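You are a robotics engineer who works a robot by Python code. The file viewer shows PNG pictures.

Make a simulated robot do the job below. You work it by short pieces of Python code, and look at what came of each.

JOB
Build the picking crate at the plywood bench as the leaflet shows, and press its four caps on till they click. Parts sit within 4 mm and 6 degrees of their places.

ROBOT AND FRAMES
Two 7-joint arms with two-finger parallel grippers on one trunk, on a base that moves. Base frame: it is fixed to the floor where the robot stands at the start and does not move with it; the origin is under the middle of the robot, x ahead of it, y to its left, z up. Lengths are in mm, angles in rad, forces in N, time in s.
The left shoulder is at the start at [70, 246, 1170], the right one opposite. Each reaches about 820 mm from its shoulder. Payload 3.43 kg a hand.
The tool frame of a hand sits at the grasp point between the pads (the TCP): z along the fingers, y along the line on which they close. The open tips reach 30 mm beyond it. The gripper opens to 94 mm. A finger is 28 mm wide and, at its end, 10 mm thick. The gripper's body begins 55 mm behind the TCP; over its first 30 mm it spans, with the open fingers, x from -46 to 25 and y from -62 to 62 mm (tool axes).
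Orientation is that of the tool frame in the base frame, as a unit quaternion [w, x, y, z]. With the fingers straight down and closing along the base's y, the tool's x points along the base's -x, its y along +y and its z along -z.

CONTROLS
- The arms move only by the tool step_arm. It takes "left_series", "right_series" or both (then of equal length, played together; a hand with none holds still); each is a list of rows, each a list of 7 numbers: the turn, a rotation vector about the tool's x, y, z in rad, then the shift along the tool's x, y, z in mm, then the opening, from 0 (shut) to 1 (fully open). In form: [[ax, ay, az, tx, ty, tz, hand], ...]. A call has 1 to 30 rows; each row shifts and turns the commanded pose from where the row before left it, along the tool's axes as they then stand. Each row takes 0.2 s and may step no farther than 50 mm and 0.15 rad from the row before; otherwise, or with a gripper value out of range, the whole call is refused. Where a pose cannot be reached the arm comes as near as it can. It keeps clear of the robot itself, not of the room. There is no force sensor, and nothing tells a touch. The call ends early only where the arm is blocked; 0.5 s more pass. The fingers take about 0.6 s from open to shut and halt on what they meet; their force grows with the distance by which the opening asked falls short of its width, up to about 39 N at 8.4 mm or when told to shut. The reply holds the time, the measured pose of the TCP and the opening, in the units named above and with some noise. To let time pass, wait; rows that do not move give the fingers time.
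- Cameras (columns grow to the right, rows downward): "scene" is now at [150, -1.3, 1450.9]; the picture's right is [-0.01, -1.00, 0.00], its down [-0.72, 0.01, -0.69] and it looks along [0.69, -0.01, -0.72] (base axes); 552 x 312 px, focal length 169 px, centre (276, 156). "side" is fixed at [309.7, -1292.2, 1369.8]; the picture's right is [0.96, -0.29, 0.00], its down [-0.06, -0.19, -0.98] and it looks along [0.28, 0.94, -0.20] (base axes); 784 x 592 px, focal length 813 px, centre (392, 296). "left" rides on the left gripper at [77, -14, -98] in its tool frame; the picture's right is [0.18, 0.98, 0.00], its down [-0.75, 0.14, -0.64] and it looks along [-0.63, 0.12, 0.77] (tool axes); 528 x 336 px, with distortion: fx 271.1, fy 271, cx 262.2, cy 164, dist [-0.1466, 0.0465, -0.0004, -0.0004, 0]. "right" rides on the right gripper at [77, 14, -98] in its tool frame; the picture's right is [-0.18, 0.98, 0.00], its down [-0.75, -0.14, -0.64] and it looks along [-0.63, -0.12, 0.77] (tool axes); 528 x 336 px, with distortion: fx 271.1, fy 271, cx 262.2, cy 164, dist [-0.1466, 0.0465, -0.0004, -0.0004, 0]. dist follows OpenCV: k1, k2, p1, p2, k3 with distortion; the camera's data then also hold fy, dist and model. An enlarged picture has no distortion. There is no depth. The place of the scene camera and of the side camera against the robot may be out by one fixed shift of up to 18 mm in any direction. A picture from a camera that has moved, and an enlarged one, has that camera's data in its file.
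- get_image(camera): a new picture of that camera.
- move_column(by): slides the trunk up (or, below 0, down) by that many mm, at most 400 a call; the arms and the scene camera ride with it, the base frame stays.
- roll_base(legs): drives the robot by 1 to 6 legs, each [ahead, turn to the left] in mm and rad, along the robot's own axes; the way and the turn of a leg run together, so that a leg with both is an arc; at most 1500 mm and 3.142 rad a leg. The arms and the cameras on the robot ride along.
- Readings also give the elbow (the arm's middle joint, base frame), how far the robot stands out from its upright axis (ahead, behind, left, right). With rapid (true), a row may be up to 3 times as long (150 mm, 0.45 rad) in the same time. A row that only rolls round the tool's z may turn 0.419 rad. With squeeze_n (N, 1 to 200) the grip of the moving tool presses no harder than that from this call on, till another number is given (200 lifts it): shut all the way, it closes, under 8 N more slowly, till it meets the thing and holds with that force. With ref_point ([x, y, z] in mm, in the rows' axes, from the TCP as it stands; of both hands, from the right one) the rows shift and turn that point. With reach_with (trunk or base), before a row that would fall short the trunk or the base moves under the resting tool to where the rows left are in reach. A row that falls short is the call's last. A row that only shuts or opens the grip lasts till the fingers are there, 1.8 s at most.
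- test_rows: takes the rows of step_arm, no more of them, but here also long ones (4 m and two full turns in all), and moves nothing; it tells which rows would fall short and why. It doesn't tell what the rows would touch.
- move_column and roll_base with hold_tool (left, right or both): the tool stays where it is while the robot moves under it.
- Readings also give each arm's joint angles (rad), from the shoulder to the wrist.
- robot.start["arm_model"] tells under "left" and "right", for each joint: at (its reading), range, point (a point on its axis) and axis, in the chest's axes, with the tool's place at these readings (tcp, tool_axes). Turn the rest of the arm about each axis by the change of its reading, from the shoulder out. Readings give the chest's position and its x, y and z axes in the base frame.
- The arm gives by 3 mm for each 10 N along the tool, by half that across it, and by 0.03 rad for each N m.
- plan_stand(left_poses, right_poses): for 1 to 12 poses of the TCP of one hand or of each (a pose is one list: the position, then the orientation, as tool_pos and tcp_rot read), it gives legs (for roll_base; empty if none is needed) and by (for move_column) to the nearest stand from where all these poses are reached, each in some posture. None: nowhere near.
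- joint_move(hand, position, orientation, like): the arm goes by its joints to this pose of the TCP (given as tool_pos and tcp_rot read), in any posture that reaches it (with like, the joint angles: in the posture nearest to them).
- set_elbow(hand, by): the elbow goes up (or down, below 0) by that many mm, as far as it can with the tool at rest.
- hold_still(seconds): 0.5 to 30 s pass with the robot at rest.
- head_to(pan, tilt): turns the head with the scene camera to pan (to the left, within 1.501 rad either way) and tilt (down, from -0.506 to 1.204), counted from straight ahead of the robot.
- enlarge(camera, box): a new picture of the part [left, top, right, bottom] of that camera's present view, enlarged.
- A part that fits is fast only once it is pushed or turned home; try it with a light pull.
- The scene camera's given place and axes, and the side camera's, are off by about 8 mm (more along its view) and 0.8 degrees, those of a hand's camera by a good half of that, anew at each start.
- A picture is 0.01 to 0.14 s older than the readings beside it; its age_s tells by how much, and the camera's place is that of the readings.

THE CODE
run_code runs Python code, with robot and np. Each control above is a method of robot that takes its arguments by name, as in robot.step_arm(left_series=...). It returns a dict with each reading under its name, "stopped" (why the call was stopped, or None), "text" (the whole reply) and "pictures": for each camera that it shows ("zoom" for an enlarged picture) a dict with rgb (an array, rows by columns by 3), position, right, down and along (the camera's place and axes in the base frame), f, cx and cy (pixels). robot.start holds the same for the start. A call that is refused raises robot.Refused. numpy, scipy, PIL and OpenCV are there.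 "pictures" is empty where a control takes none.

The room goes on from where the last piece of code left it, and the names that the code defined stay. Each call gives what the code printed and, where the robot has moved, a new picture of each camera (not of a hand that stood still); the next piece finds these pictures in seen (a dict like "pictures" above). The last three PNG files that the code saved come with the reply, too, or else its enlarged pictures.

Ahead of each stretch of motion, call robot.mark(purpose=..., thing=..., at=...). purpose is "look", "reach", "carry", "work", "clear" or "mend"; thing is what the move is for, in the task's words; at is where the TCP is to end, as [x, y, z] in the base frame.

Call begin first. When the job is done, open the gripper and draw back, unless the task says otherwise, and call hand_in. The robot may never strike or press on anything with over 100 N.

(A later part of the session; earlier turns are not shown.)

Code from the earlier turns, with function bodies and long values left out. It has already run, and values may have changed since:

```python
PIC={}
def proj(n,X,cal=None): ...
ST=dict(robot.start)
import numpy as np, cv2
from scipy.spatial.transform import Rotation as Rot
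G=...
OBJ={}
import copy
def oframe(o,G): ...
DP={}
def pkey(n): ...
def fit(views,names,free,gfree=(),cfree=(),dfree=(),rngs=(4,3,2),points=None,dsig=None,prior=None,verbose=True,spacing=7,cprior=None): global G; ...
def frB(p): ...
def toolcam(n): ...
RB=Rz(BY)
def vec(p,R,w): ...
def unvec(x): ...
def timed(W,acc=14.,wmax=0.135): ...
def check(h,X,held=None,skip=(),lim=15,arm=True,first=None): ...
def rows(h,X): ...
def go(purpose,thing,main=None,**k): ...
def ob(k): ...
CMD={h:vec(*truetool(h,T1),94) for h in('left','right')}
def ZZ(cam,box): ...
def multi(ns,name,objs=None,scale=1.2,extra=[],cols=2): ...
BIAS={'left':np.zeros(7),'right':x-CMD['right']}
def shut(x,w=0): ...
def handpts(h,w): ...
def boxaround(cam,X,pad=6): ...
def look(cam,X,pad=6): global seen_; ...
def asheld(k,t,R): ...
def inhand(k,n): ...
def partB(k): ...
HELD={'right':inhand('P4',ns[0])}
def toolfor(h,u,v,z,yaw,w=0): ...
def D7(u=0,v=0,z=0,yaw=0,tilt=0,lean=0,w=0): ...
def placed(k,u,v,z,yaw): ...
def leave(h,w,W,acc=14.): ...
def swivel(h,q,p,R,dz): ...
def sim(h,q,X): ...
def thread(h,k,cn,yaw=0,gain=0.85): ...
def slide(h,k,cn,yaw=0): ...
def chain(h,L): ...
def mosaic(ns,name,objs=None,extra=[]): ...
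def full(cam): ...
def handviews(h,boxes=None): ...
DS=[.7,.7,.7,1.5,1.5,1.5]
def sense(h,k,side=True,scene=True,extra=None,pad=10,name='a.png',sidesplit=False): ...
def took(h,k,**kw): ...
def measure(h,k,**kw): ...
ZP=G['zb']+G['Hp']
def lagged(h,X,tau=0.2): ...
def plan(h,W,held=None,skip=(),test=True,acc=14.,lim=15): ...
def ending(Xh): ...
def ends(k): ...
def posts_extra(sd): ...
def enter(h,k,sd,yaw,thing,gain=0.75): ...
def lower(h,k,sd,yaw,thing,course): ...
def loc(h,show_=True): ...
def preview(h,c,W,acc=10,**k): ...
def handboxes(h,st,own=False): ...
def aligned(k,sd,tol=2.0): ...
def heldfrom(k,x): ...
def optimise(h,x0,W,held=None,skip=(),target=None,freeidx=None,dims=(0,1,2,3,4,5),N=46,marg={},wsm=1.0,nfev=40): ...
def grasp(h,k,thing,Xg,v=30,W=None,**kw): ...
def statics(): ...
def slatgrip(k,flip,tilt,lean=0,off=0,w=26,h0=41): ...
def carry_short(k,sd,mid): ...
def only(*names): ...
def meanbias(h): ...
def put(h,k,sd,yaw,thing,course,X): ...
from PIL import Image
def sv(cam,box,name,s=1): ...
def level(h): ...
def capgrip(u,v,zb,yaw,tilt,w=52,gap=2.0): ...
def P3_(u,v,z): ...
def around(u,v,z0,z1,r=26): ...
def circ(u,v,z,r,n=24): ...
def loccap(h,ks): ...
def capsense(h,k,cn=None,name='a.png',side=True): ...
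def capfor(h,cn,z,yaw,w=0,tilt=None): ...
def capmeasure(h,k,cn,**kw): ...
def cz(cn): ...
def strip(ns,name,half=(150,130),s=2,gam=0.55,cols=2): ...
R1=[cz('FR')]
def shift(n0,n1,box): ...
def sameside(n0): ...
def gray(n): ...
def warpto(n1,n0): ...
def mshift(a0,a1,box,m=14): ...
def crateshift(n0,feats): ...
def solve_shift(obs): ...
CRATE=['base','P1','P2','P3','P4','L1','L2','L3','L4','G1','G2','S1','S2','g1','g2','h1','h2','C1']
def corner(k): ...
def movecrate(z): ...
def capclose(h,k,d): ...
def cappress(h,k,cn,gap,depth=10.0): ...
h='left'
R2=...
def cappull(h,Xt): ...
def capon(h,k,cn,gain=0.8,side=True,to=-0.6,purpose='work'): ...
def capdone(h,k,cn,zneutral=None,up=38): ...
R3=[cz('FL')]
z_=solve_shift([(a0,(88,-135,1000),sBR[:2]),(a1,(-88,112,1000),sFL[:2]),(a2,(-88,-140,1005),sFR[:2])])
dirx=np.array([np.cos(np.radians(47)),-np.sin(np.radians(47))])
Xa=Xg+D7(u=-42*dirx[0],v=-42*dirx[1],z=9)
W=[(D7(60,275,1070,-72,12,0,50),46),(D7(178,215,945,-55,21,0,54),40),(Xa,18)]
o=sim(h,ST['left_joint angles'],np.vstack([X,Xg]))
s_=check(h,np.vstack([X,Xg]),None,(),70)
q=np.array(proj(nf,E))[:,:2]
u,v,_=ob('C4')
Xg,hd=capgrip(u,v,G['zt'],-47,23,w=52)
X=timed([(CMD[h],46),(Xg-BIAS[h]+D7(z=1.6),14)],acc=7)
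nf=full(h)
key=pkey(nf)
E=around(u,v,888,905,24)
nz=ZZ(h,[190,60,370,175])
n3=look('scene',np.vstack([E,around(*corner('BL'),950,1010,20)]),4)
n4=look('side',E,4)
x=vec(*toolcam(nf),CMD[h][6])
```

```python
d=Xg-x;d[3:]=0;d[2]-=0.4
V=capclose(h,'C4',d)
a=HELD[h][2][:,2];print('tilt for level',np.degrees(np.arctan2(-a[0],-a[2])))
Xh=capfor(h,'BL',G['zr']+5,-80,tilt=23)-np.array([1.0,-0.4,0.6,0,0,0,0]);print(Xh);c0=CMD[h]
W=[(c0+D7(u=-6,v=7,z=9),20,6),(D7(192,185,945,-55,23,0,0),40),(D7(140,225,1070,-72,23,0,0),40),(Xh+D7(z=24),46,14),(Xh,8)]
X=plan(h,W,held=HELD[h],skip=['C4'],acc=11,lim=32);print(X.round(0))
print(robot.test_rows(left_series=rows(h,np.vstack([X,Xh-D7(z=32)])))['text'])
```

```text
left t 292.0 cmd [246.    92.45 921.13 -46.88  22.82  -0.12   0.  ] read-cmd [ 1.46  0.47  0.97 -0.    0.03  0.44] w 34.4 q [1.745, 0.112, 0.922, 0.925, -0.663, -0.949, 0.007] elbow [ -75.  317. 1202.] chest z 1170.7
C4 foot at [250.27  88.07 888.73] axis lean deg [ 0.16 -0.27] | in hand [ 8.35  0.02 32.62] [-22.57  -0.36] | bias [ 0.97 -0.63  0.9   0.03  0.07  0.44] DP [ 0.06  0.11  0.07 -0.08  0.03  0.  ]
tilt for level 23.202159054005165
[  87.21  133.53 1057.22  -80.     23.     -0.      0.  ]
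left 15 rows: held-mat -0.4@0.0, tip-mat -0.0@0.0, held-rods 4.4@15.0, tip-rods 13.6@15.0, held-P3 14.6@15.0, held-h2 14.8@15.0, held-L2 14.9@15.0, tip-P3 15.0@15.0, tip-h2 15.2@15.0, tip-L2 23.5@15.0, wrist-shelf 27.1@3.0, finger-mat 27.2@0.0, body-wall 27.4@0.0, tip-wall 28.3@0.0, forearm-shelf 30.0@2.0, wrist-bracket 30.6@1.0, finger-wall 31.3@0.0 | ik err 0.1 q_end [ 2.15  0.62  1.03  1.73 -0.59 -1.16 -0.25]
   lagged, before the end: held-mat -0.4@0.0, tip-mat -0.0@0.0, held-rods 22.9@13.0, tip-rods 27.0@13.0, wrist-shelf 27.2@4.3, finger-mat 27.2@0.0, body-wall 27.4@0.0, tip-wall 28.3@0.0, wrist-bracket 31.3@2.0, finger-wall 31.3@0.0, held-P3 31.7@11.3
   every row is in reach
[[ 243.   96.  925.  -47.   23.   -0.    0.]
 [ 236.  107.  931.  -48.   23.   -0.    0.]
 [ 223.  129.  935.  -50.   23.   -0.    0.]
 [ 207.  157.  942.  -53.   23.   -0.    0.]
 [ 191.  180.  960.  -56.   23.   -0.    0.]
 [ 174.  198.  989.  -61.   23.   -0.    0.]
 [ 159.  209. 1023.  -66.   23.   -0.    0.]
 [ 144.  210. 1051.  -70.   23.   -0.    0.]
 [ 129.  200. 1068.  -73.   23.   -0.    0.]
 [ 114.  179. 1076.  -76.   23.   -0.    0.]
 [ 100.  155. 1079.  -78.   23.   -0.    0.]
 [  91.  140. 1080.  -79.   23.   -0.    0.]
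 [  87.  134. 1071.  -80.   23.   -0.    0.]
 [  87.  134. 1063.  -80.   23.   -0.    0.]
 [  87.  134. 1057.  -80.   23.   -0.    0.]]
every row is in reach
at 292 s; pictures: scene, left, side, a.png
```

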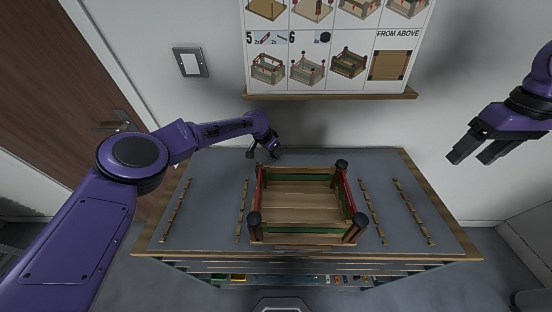

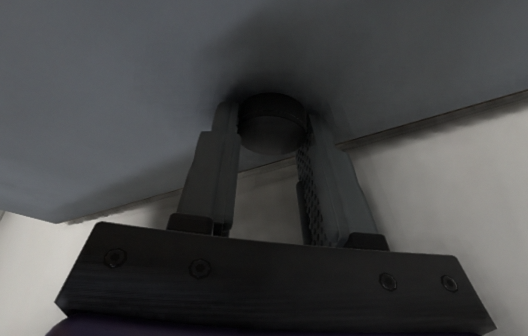

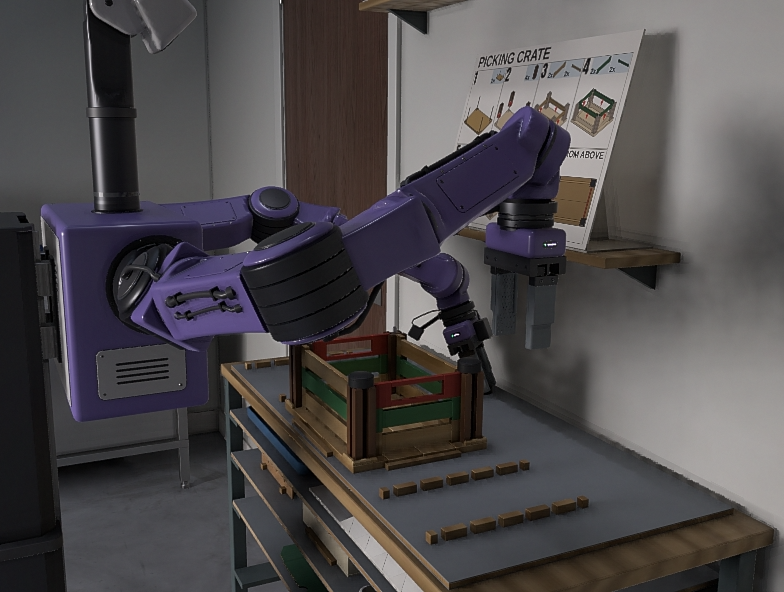

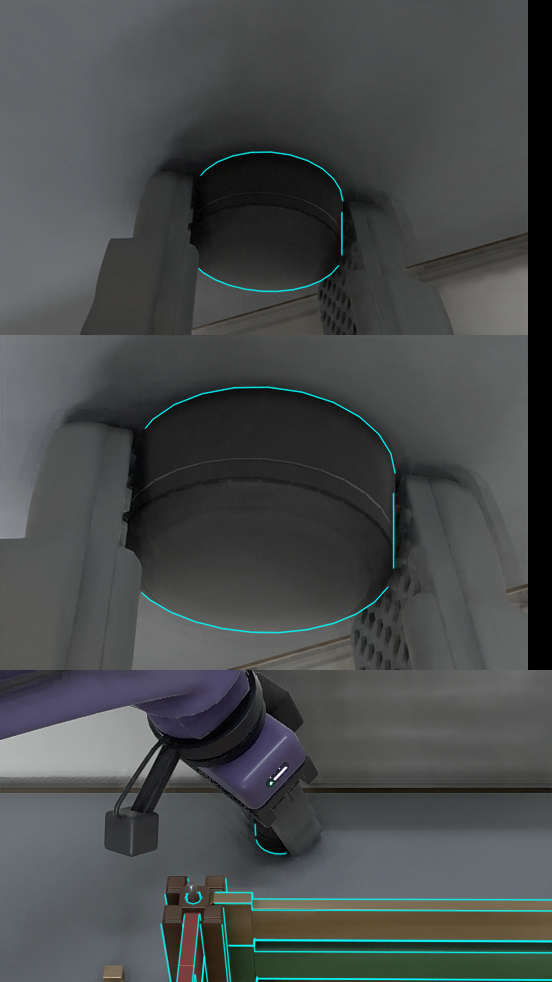

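```python
Xh=capfor(h,'BL',G['zr']+5,-93,tilt=23)-np.array([1.0,-0.4,0.6,0,0,0,0]);print(Xh)
W=[(c0+D7(u=-5,v=6,z=9),20,6),(D7(190,186,945,-56,23,0,0),40),(D7(132,228,1072,-77,23,0,0),40),(Xh+D7(z=24),46,14),(Xh,8)]
X=plan(h,W,held=HELD[h],skip=['C4'],acc=11,lim=32)
print(robot.test_rows(left_series=rows(h,np.vstack([X,Xh-D7(z=32)])))['text'])
go('carry','cap',left=X);V=capmeasure('left','C4','BL')
```

```text
[  88.35  133.6  1057.22  -93.     23.      0.      0.  ]
left 15 rows: held-mat -0.4@0.0, tip-mat -0.0@0.0, held-rods 4.4@15.0, tip-rods 13.9@15.0, held-P3 14.6@15.0, held-h2 14.8@15.0, held-L2 14.9@15.0, tip-P3 15.0@15.0, tip-h2 15.6@15.0, tip-L2 23.2@15.0, wrist-shelf 27.1@2.7, finger-mat 27.2@0.0, body-wall 27.4@0.0, tip-wall 28.3@0.0, forearm-shelf 29.8@2.0, wrist-bracket 30.1@1.0, body-shelf 30.8@10.7, finger-wall 31.3@0.0 | ik err 0.1 q_end [ 2.08  0.61  1.09  1.65 -0.5  -1.3  -0.47]
   lagged, before the end: held-mat -0.4@0.0, tip-mat -0.0@0.0, held-rods 23.4@13.0, wrist-shelf 27.2@3.7, finger-mat 27.2@0.0, body-wall 27.4@0.0, tip-wall 28.3@0.0, tip-rods 29.0@13.0, body-shelf 30.5@11.7, wrist-bracket 31.0@2.0, finger-wall 31.3@0.0
   every row is in reach
every row is in reach
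left t 295.5 cmd [  88.35  133.6  1057.22  -93.     23.      0.      0.  ] read-cmd [ 1.3  -0.28  1.18  0.17  0.1   0.22] w 34.4 q [2.07, 0.607, 1.108, 1.646, -0.51, -1.304, -0.464] elbow [-135.  449. 1280.] chest z 1171.7
C4 foot at [  89.67  127.76 1023.97] axis lean deg [-0.2   0.51] | in hand [ 8.07 -0.   33.03] [-21.99  -0.27] | bias [ 1.62 -0.34  0.3   0.19  0.07  0.05] DP [ 1.18 -0.01 -0.09  0.66  1.25  0.45]
   off the rod [ 0.56 -0.39] foot over the post 14.79
at 296 s; pictures: scene, left, side, a.png
```

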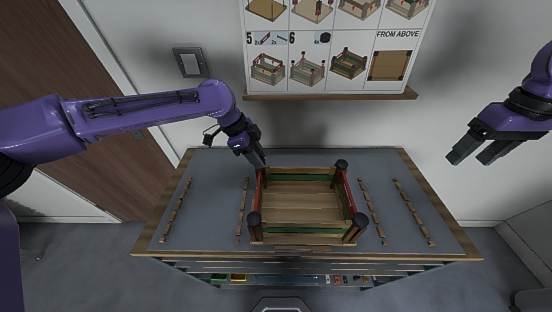

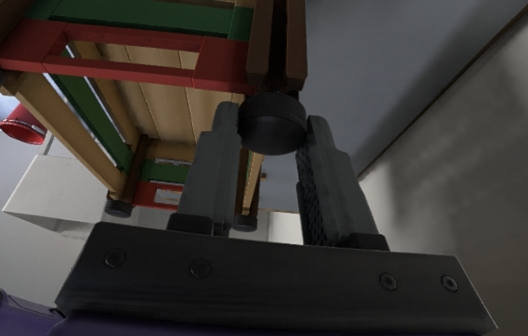

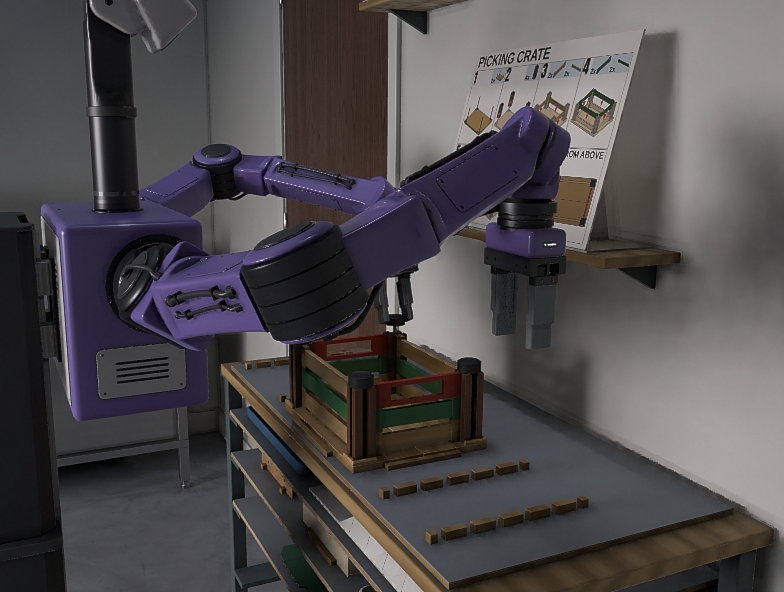

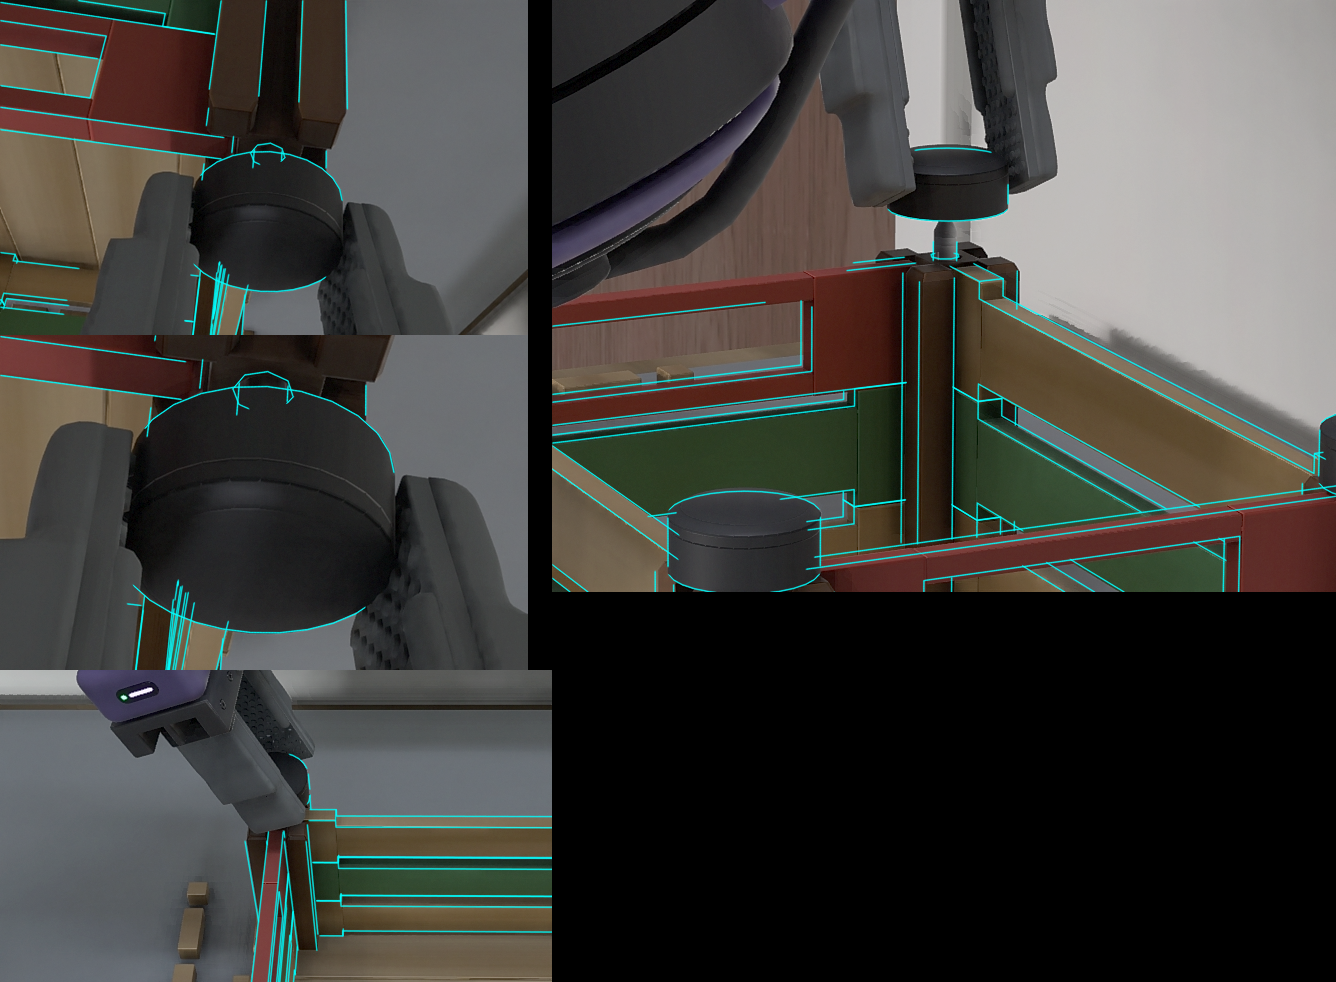

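```python
gap=capon(h,'C4','BL',0.7);xs=CMD[h]+BIAS[h];cs=CMD[h].copy()
R4=[cz('BL')];H4=[ZZ(h,[190,30,360,138])]
if gap<3.5:
    cN=cappress(h,'C4','BL',0.0,9.5);R4.append(cz('BL'));H4.append(ZZ(h,[190,30,360,138]))
    print('side: cap',mshift(gray(R4[0]),gray(R4[1]),(365,235,425,290)),'post',mshift(gray(R4[0]),gray(R4[1]),(250,340,480,470)))
    strip(R4,'b.png',half=(120,110));only('a.png','b.png')
```

```text
left t 296.8 cmd [  87.96  133.88 1041.83  -93.     23.      0.      0.  ] read-cmd [1.64 0.47 2.67 0.13 0.11 0.04] w 34.4 q [2.053, 0.607, 1.094, 1.655, -0.536, -1.269, -0.478] elbow [-136.  448. 1275.] chest z 1171.7
C4 foot at [  89.39  128.2  1011.  ] axis lean deg [-0.5   0.43] | in hand [ 8.09  0.1  33.02] [-22.04  -0.49] | bias [ 1.58 -0.2   2.73  0.13  0.03 -0.03] DP [ 1.52 -0.96 -0.91  1.04  0.78  0.46]
   off the rod [0.27 0.06] foot over the post 1.82
left t 298.0 cmd [  87.87  132.17 1032.33  -93.     23.      0.      0.  ] read-cmd [ 1.15  2.36 10.37  0.26  0.28  0.24] w 34.4 q [2.046, 0.602, 1.093, 1.644, -0.531, -1.267, -0.485] elbow [-131.  447. 1275.] chest z 1170.4
side: cap [-0.39  3.8   1.  ] post [-0.09 -0.01  1.  ]
at 298 s; pictures: scene, left, side, a.png, b.png
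```

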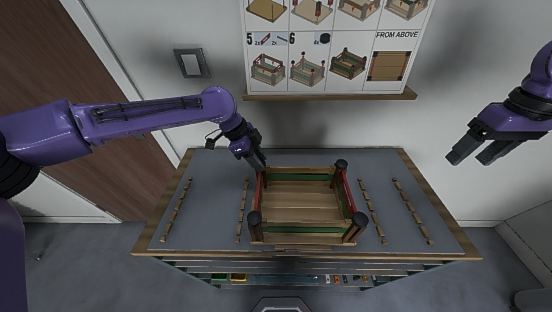

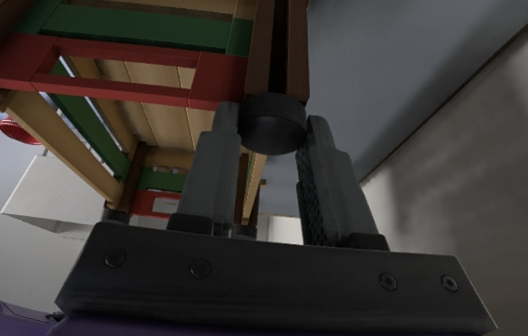

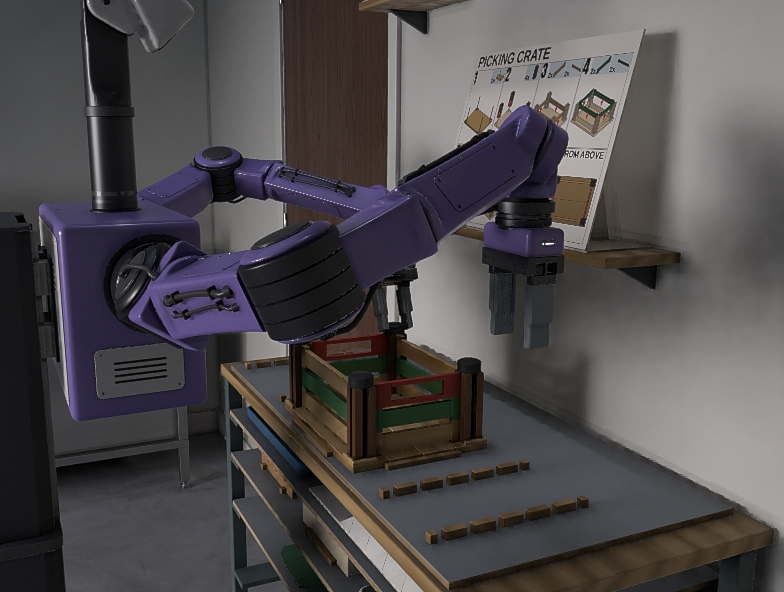

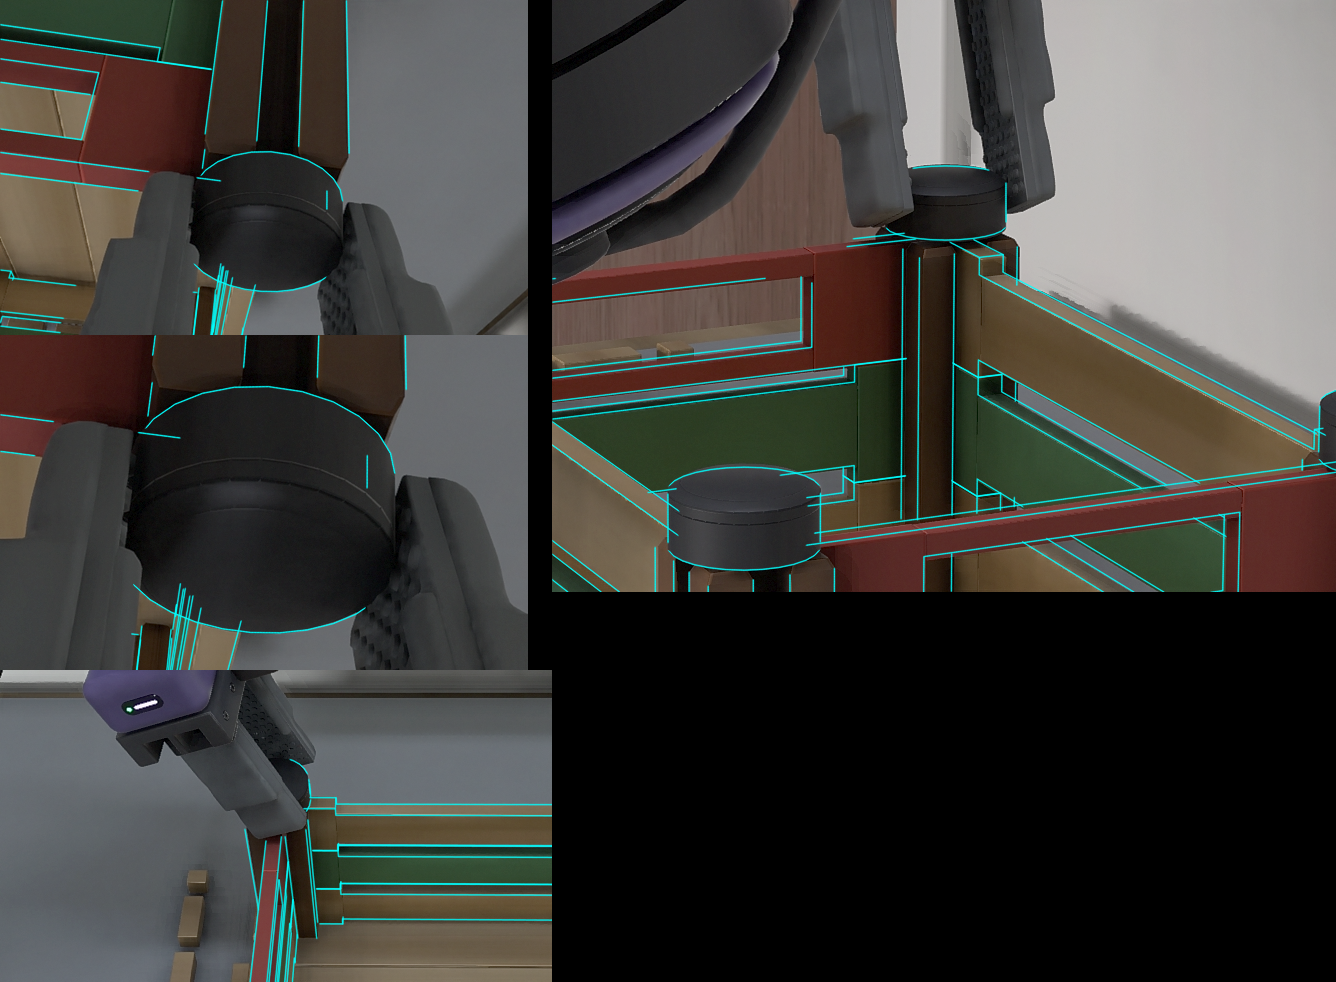

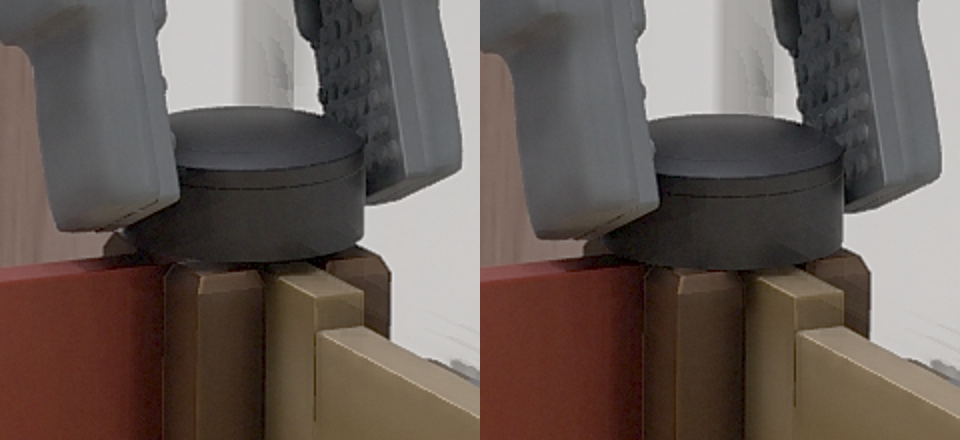

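```python
cappull(h,np.r_[87.7,133.9,1045.3,CMD[h][3:]]);R4.append(cz('BL'));H4.append(ZZ(h,[190,30,360,138]))
print('side: cap',mshift(gray(R4[1]),gray(R4[2]),(365,235,425,290)),'post',mshift(gray(R4[1]),gray(R4[2]),(345,322,480,400)))
print('hand cam crate',mshift(gray(H4[1]),gray(H4[2]),(20,60,350,190)))
strip(R4[1:],'b.png',half=(120,110));only('b.png')
```

```text
left t 299.3 cmd [  87.7  133.9 1045.3  -93.    23.     0.     0. ] read-cmd [ 1.4   0.52 -2.6   0.26  0.12  0.23] w 34.4 q [2.056, 0.606, 1.089, 1.653, -0.529, -1.267, -0.482] elbow [-135.  450. 1277.] chest z 1170.4
side: cap [-0.03 -0.12  1.  ] post [ 0.14 -0.08  1.  ]
hand cam crate [0.03 0.43 1.  ]
at 299 s; pictures: scene, side, b.png
```

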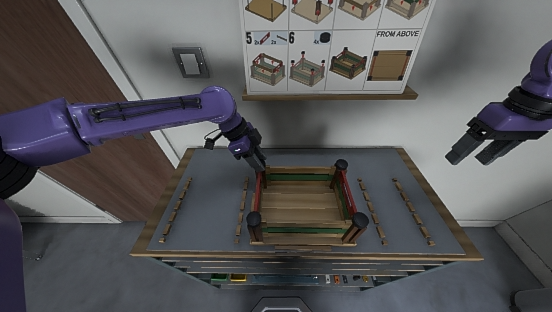

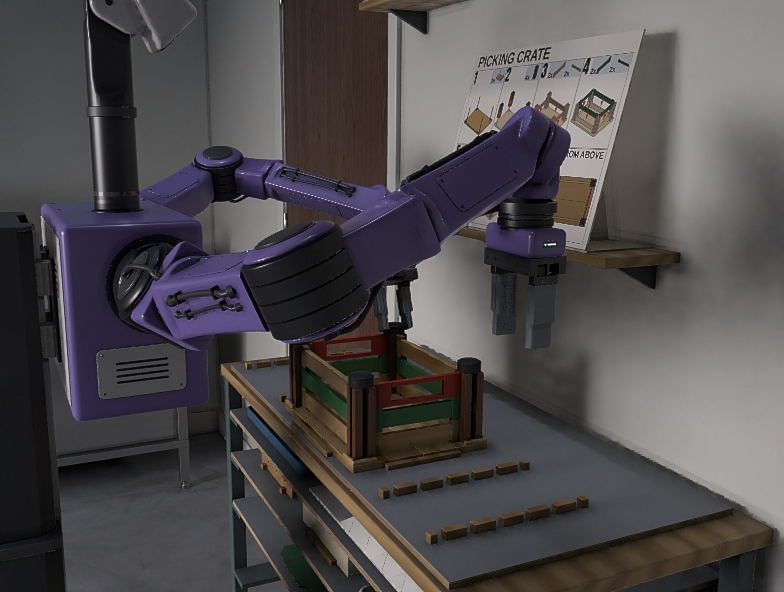

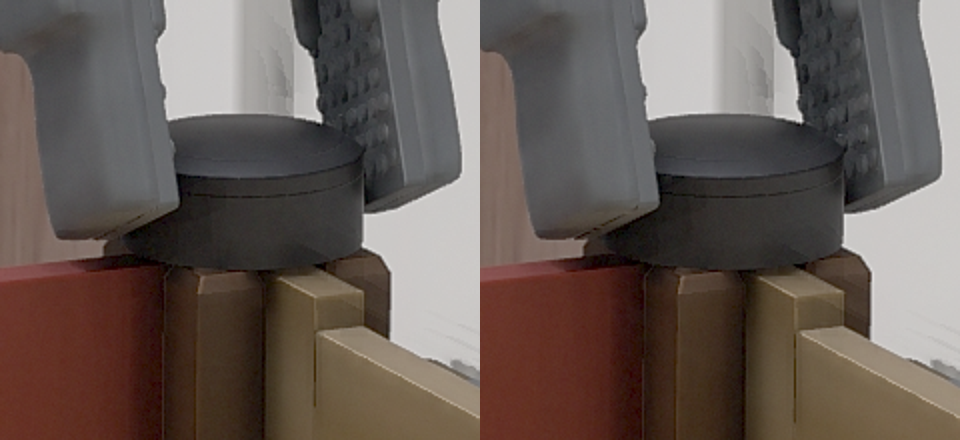

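```python
placed('C4',*corner('BL')[:2],ZP+0.1,0);CRATE.append('C4')
c=shut(CMD[h],48)
X=leave(h,48,[(c+D7(v=8,z=32),28,14),(D7(5,300,1130,-90,20,0,70),46)]);print(check(h,X[1:],None,(),35,first=c))
go('clear','cap',left=X)
E=np.array([frB([a,b,z]) for a in(-115,115) for b in(-155,155) for z in(888,1030)])
def sg(n,name,s=1.5,g=.6): a=PIC[n]['rgb'];Image.fromarray((255*(a/255.)**g).astype('uint8')).resize((int(a.shape[1]*s),int(a.shape[0]*s)),Image.LANCZOS).save(name)
sg(look('side',E,3),'a.png');sg(look('scene',E,3),'b.png',2.2);sg(ZZ('scene',[243,0,440,96]),'c.png',2.4,1);only('a.png','b.png','c.png')
```

```text
left 10 rows: tip-C4 4.0@0.7, tip-h2 4.9@0.0, tip-P3 7.3@0.0 | ik err 0.1 q_end [ 2.44  1.17  0.99  1.96 -0.39 -1.74 -0.34]
   every row is in reach
tip-C4 4.0@0.7, tip-h2 4.9@0.0, tip-P3 7.3@0.0, tip-rods 18.6@0.3, finger-C4 18.9@0.0, tip-L2 20.1@0.0, finger-rods 31.0@0.0, finger-P3 31.2@0.0, finger-h2 34.7@0.0 | ik err 0.1 q_end [ 2.44  1.17  0.99  1.96 -0.39 -1.74 -0.34]
left t 302.0 cmd [   5.  300. 1130.  -90.   20.    0.   70.] read-cmd [2.62 1.19 1.5  0.01 0.23 0.17] w 70.3 q [2.426, 1.164, 1.005, 1.951, -0.386, -1.742, -0.34] elbow [-266.  558. 1263.] chest z 1170.1
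at 302 s; pictures: scene, left, side, a.png, b.png, c.png
```

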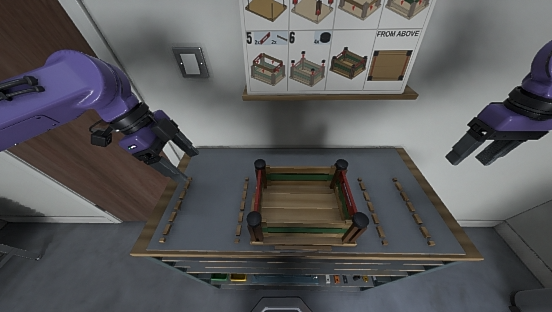

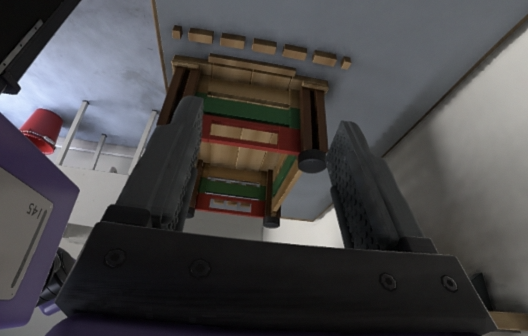

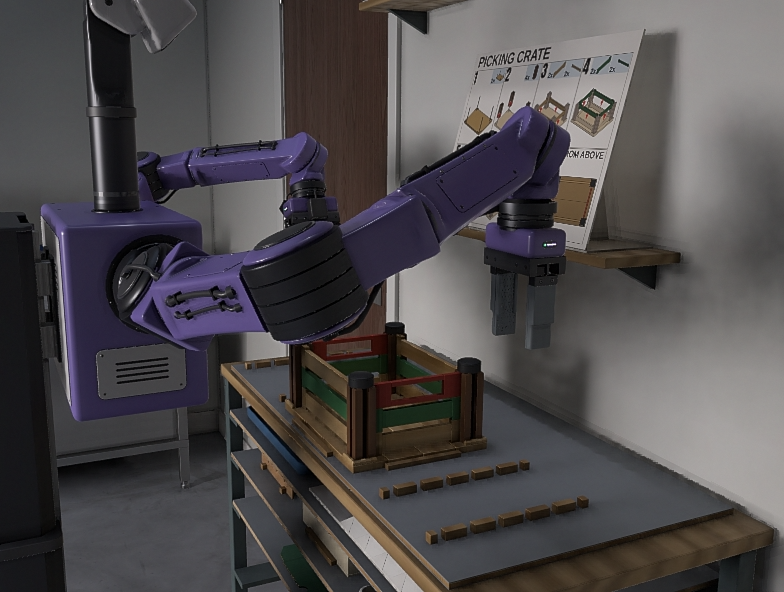

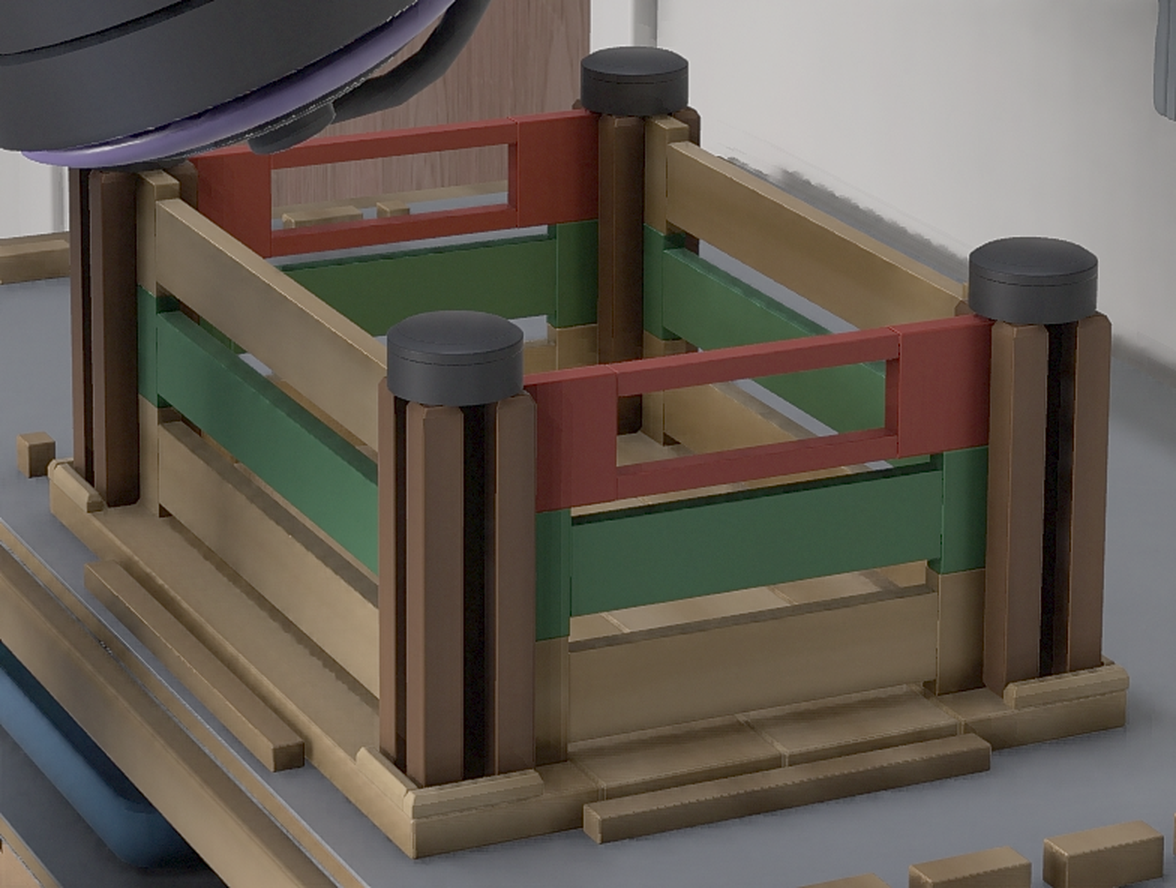

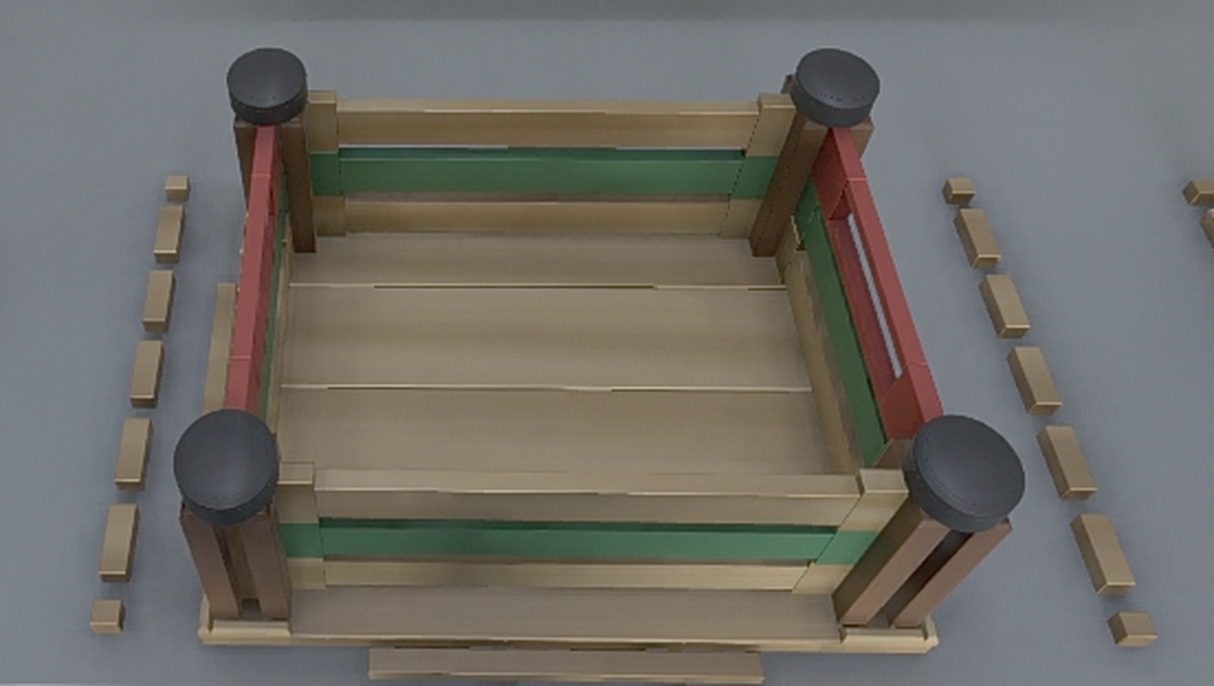

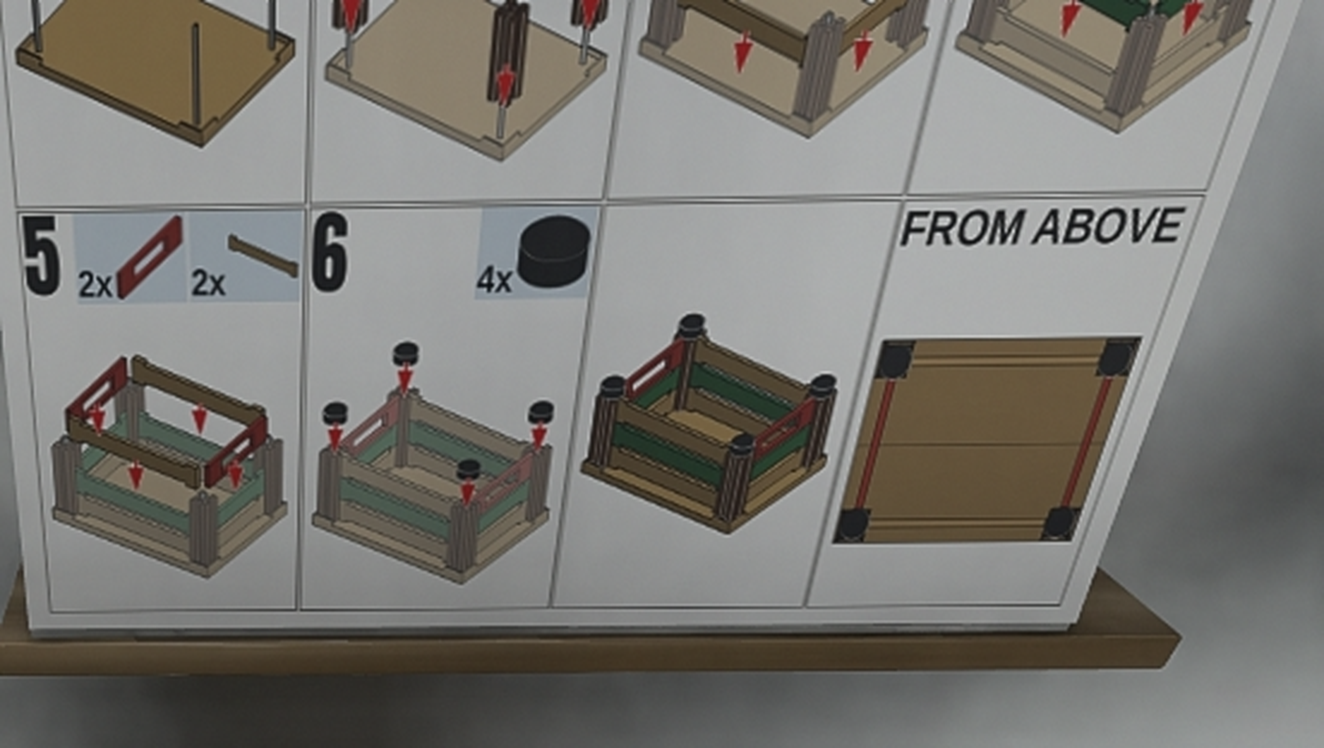

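```python
for nm,n0,cb,pb in [('BR',R2[-1],(330,225,465,300),(345,332,480,400)),('BL',R4[1],(372,236,425,290),(345,322,480,400)),('FR',R1[-1],(330,228,470,300),(320,340,480,420))]:
    n1=cz(nm);a0,a1=gray(n0),warpto(n1,n0);print(nm,'cap',mshift(a0,a1,cb,8).round(2),'post',mshift(a0,a1,pb,8).round(2))
nFL=cz('FL');strip([R3[0],R3[1],nFL],'b.png',half=(100,60),cols=3,gam=.45)
vs=[look('side',E,3),look('scene',E,3)]+[cz(k) for k in('FR','BR','BL')]+[look('scene',around(*corner(k),960,1025,45),2) for k in('FL','FR','BL','BR')]
keep=copy.deepcopy(OBJ);ks=[k for k in CRATE if k!='base'];nom={k:oframe(OBJ[k],G) for k in ks}
for k in ks: asheld(k,*nom[k])
fit([(n,OBJ) for n in vs],list(OBJ),[OBJ[k] for k in ks],dfree=[pkey(vs[1])],rngs=(4,3,2),dsig=DS,spacing=8,verbose=False)
for k in ks:
    p,R=oframe(OBJ[k],G);d=RB.T@(p-nom[k][0]);print(k,'off mm',d.round(1),'deg',np.degrees(Rot.from_matrix(nom[k][1].T@R).magnitude()).round(1))
print(ST['left_gripper_width'],ST['right_gripper_width']);only('b.png')
```

```text
BR cap [-1.03 -0.03  0.99] post [-1.71 -0.27  0.99]
BL cap [0.13 0.   0.98] post [-0.02 -0.11  0.99]
FR cap [-0.45  0.12  0.72] post [-2.63 -0.85  1.  ]
P1 off mm [ 0.6  0.2 -0. ] deg 0.0
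P2 off mm [ 0.5  0.1 -0. ] deg 1.1
P3 off mm [ 0.3 -0.8  0. ] deg 0.5
P4 off mm [ 0.  -0.4 -0. ] deg 0.5
L1 off mm [ 1.1  1.1 -0.5] deg 0.3
L2 off mm [ 0.  -0.1 -0.7] deg 0.4
L3 off mm [ 0.5  0.7 -0.6] deg 0.2
L4 off mm [ 0.8  0.  -1.2] deg 0.5
G1 off mm [ 0.6  0.8 -0.6] deg 0.5
G2 off mm [-0.1  0.  -0.7] deg 0.2
S1 off mm [ 0.3 -0.5 -0.4] deg 0.4
S2 off mm [ 1.8  0.6 -1.2] deg 1.7
g1 off mm [ 0.6 -1.3 -0.5] deg 0.3
g2 off mm [ 1.2  0.2 -0.7] deg 0.9
h1 off mm [ 0.1 -0.7 -0.8] deg 0.4
h2 off mm [ 0.7  0.2 -0.8] deg 0.4
C1 off mm [-0.   0.1  0.4] deg 1.9
C3 off mm [-0.  -0.1  0.1] deg 0.3
C2 off mm [-0.4 -0.3  0.4] deg 0.0
C4 off mm [-0.  -0.1  0.2] deg 0.8
70.3 59.5
at 302 s; pictures: b.png
```

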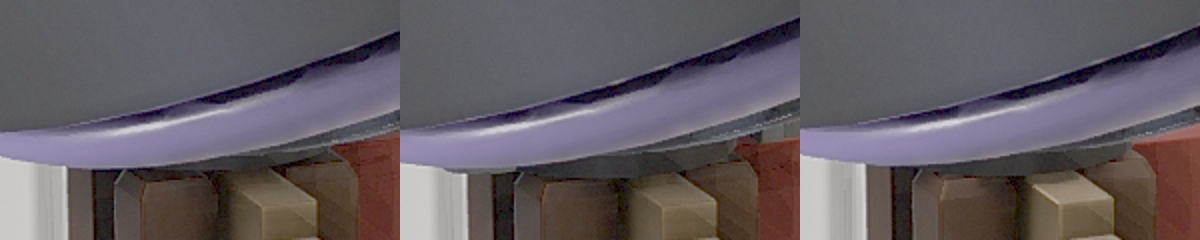

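```python
n1=cz('FR');a0,a1=gray(R1[2]),warpto(n1,R1[2])
print('cap foot edge',mshift(a0,a1,(375,262,470,322),8).round(2),'post',mshift(a0,a1,(325,345,480,420),8).round(2))
strip([R1[0],R1[2],n1],'b.png',half=(110,100),cols=3,gam=.5);only('b.png')
```

```text
cap foot edge [-8.   -8.   -0.28] post [ 3.99 -0.27  1.  ]
at 302 s; pictures: b.png
```

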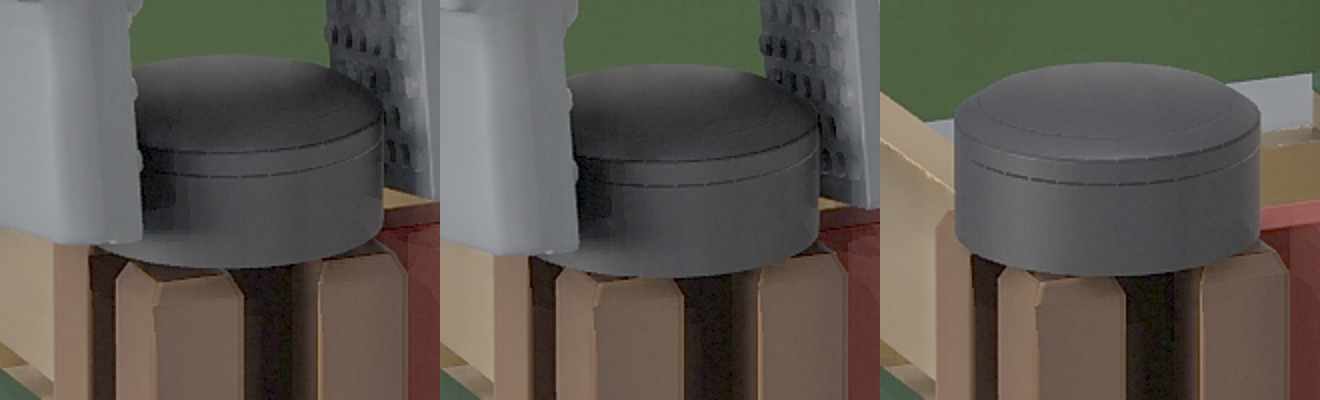

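Request:
hand_in()

```text
Handed in.
```

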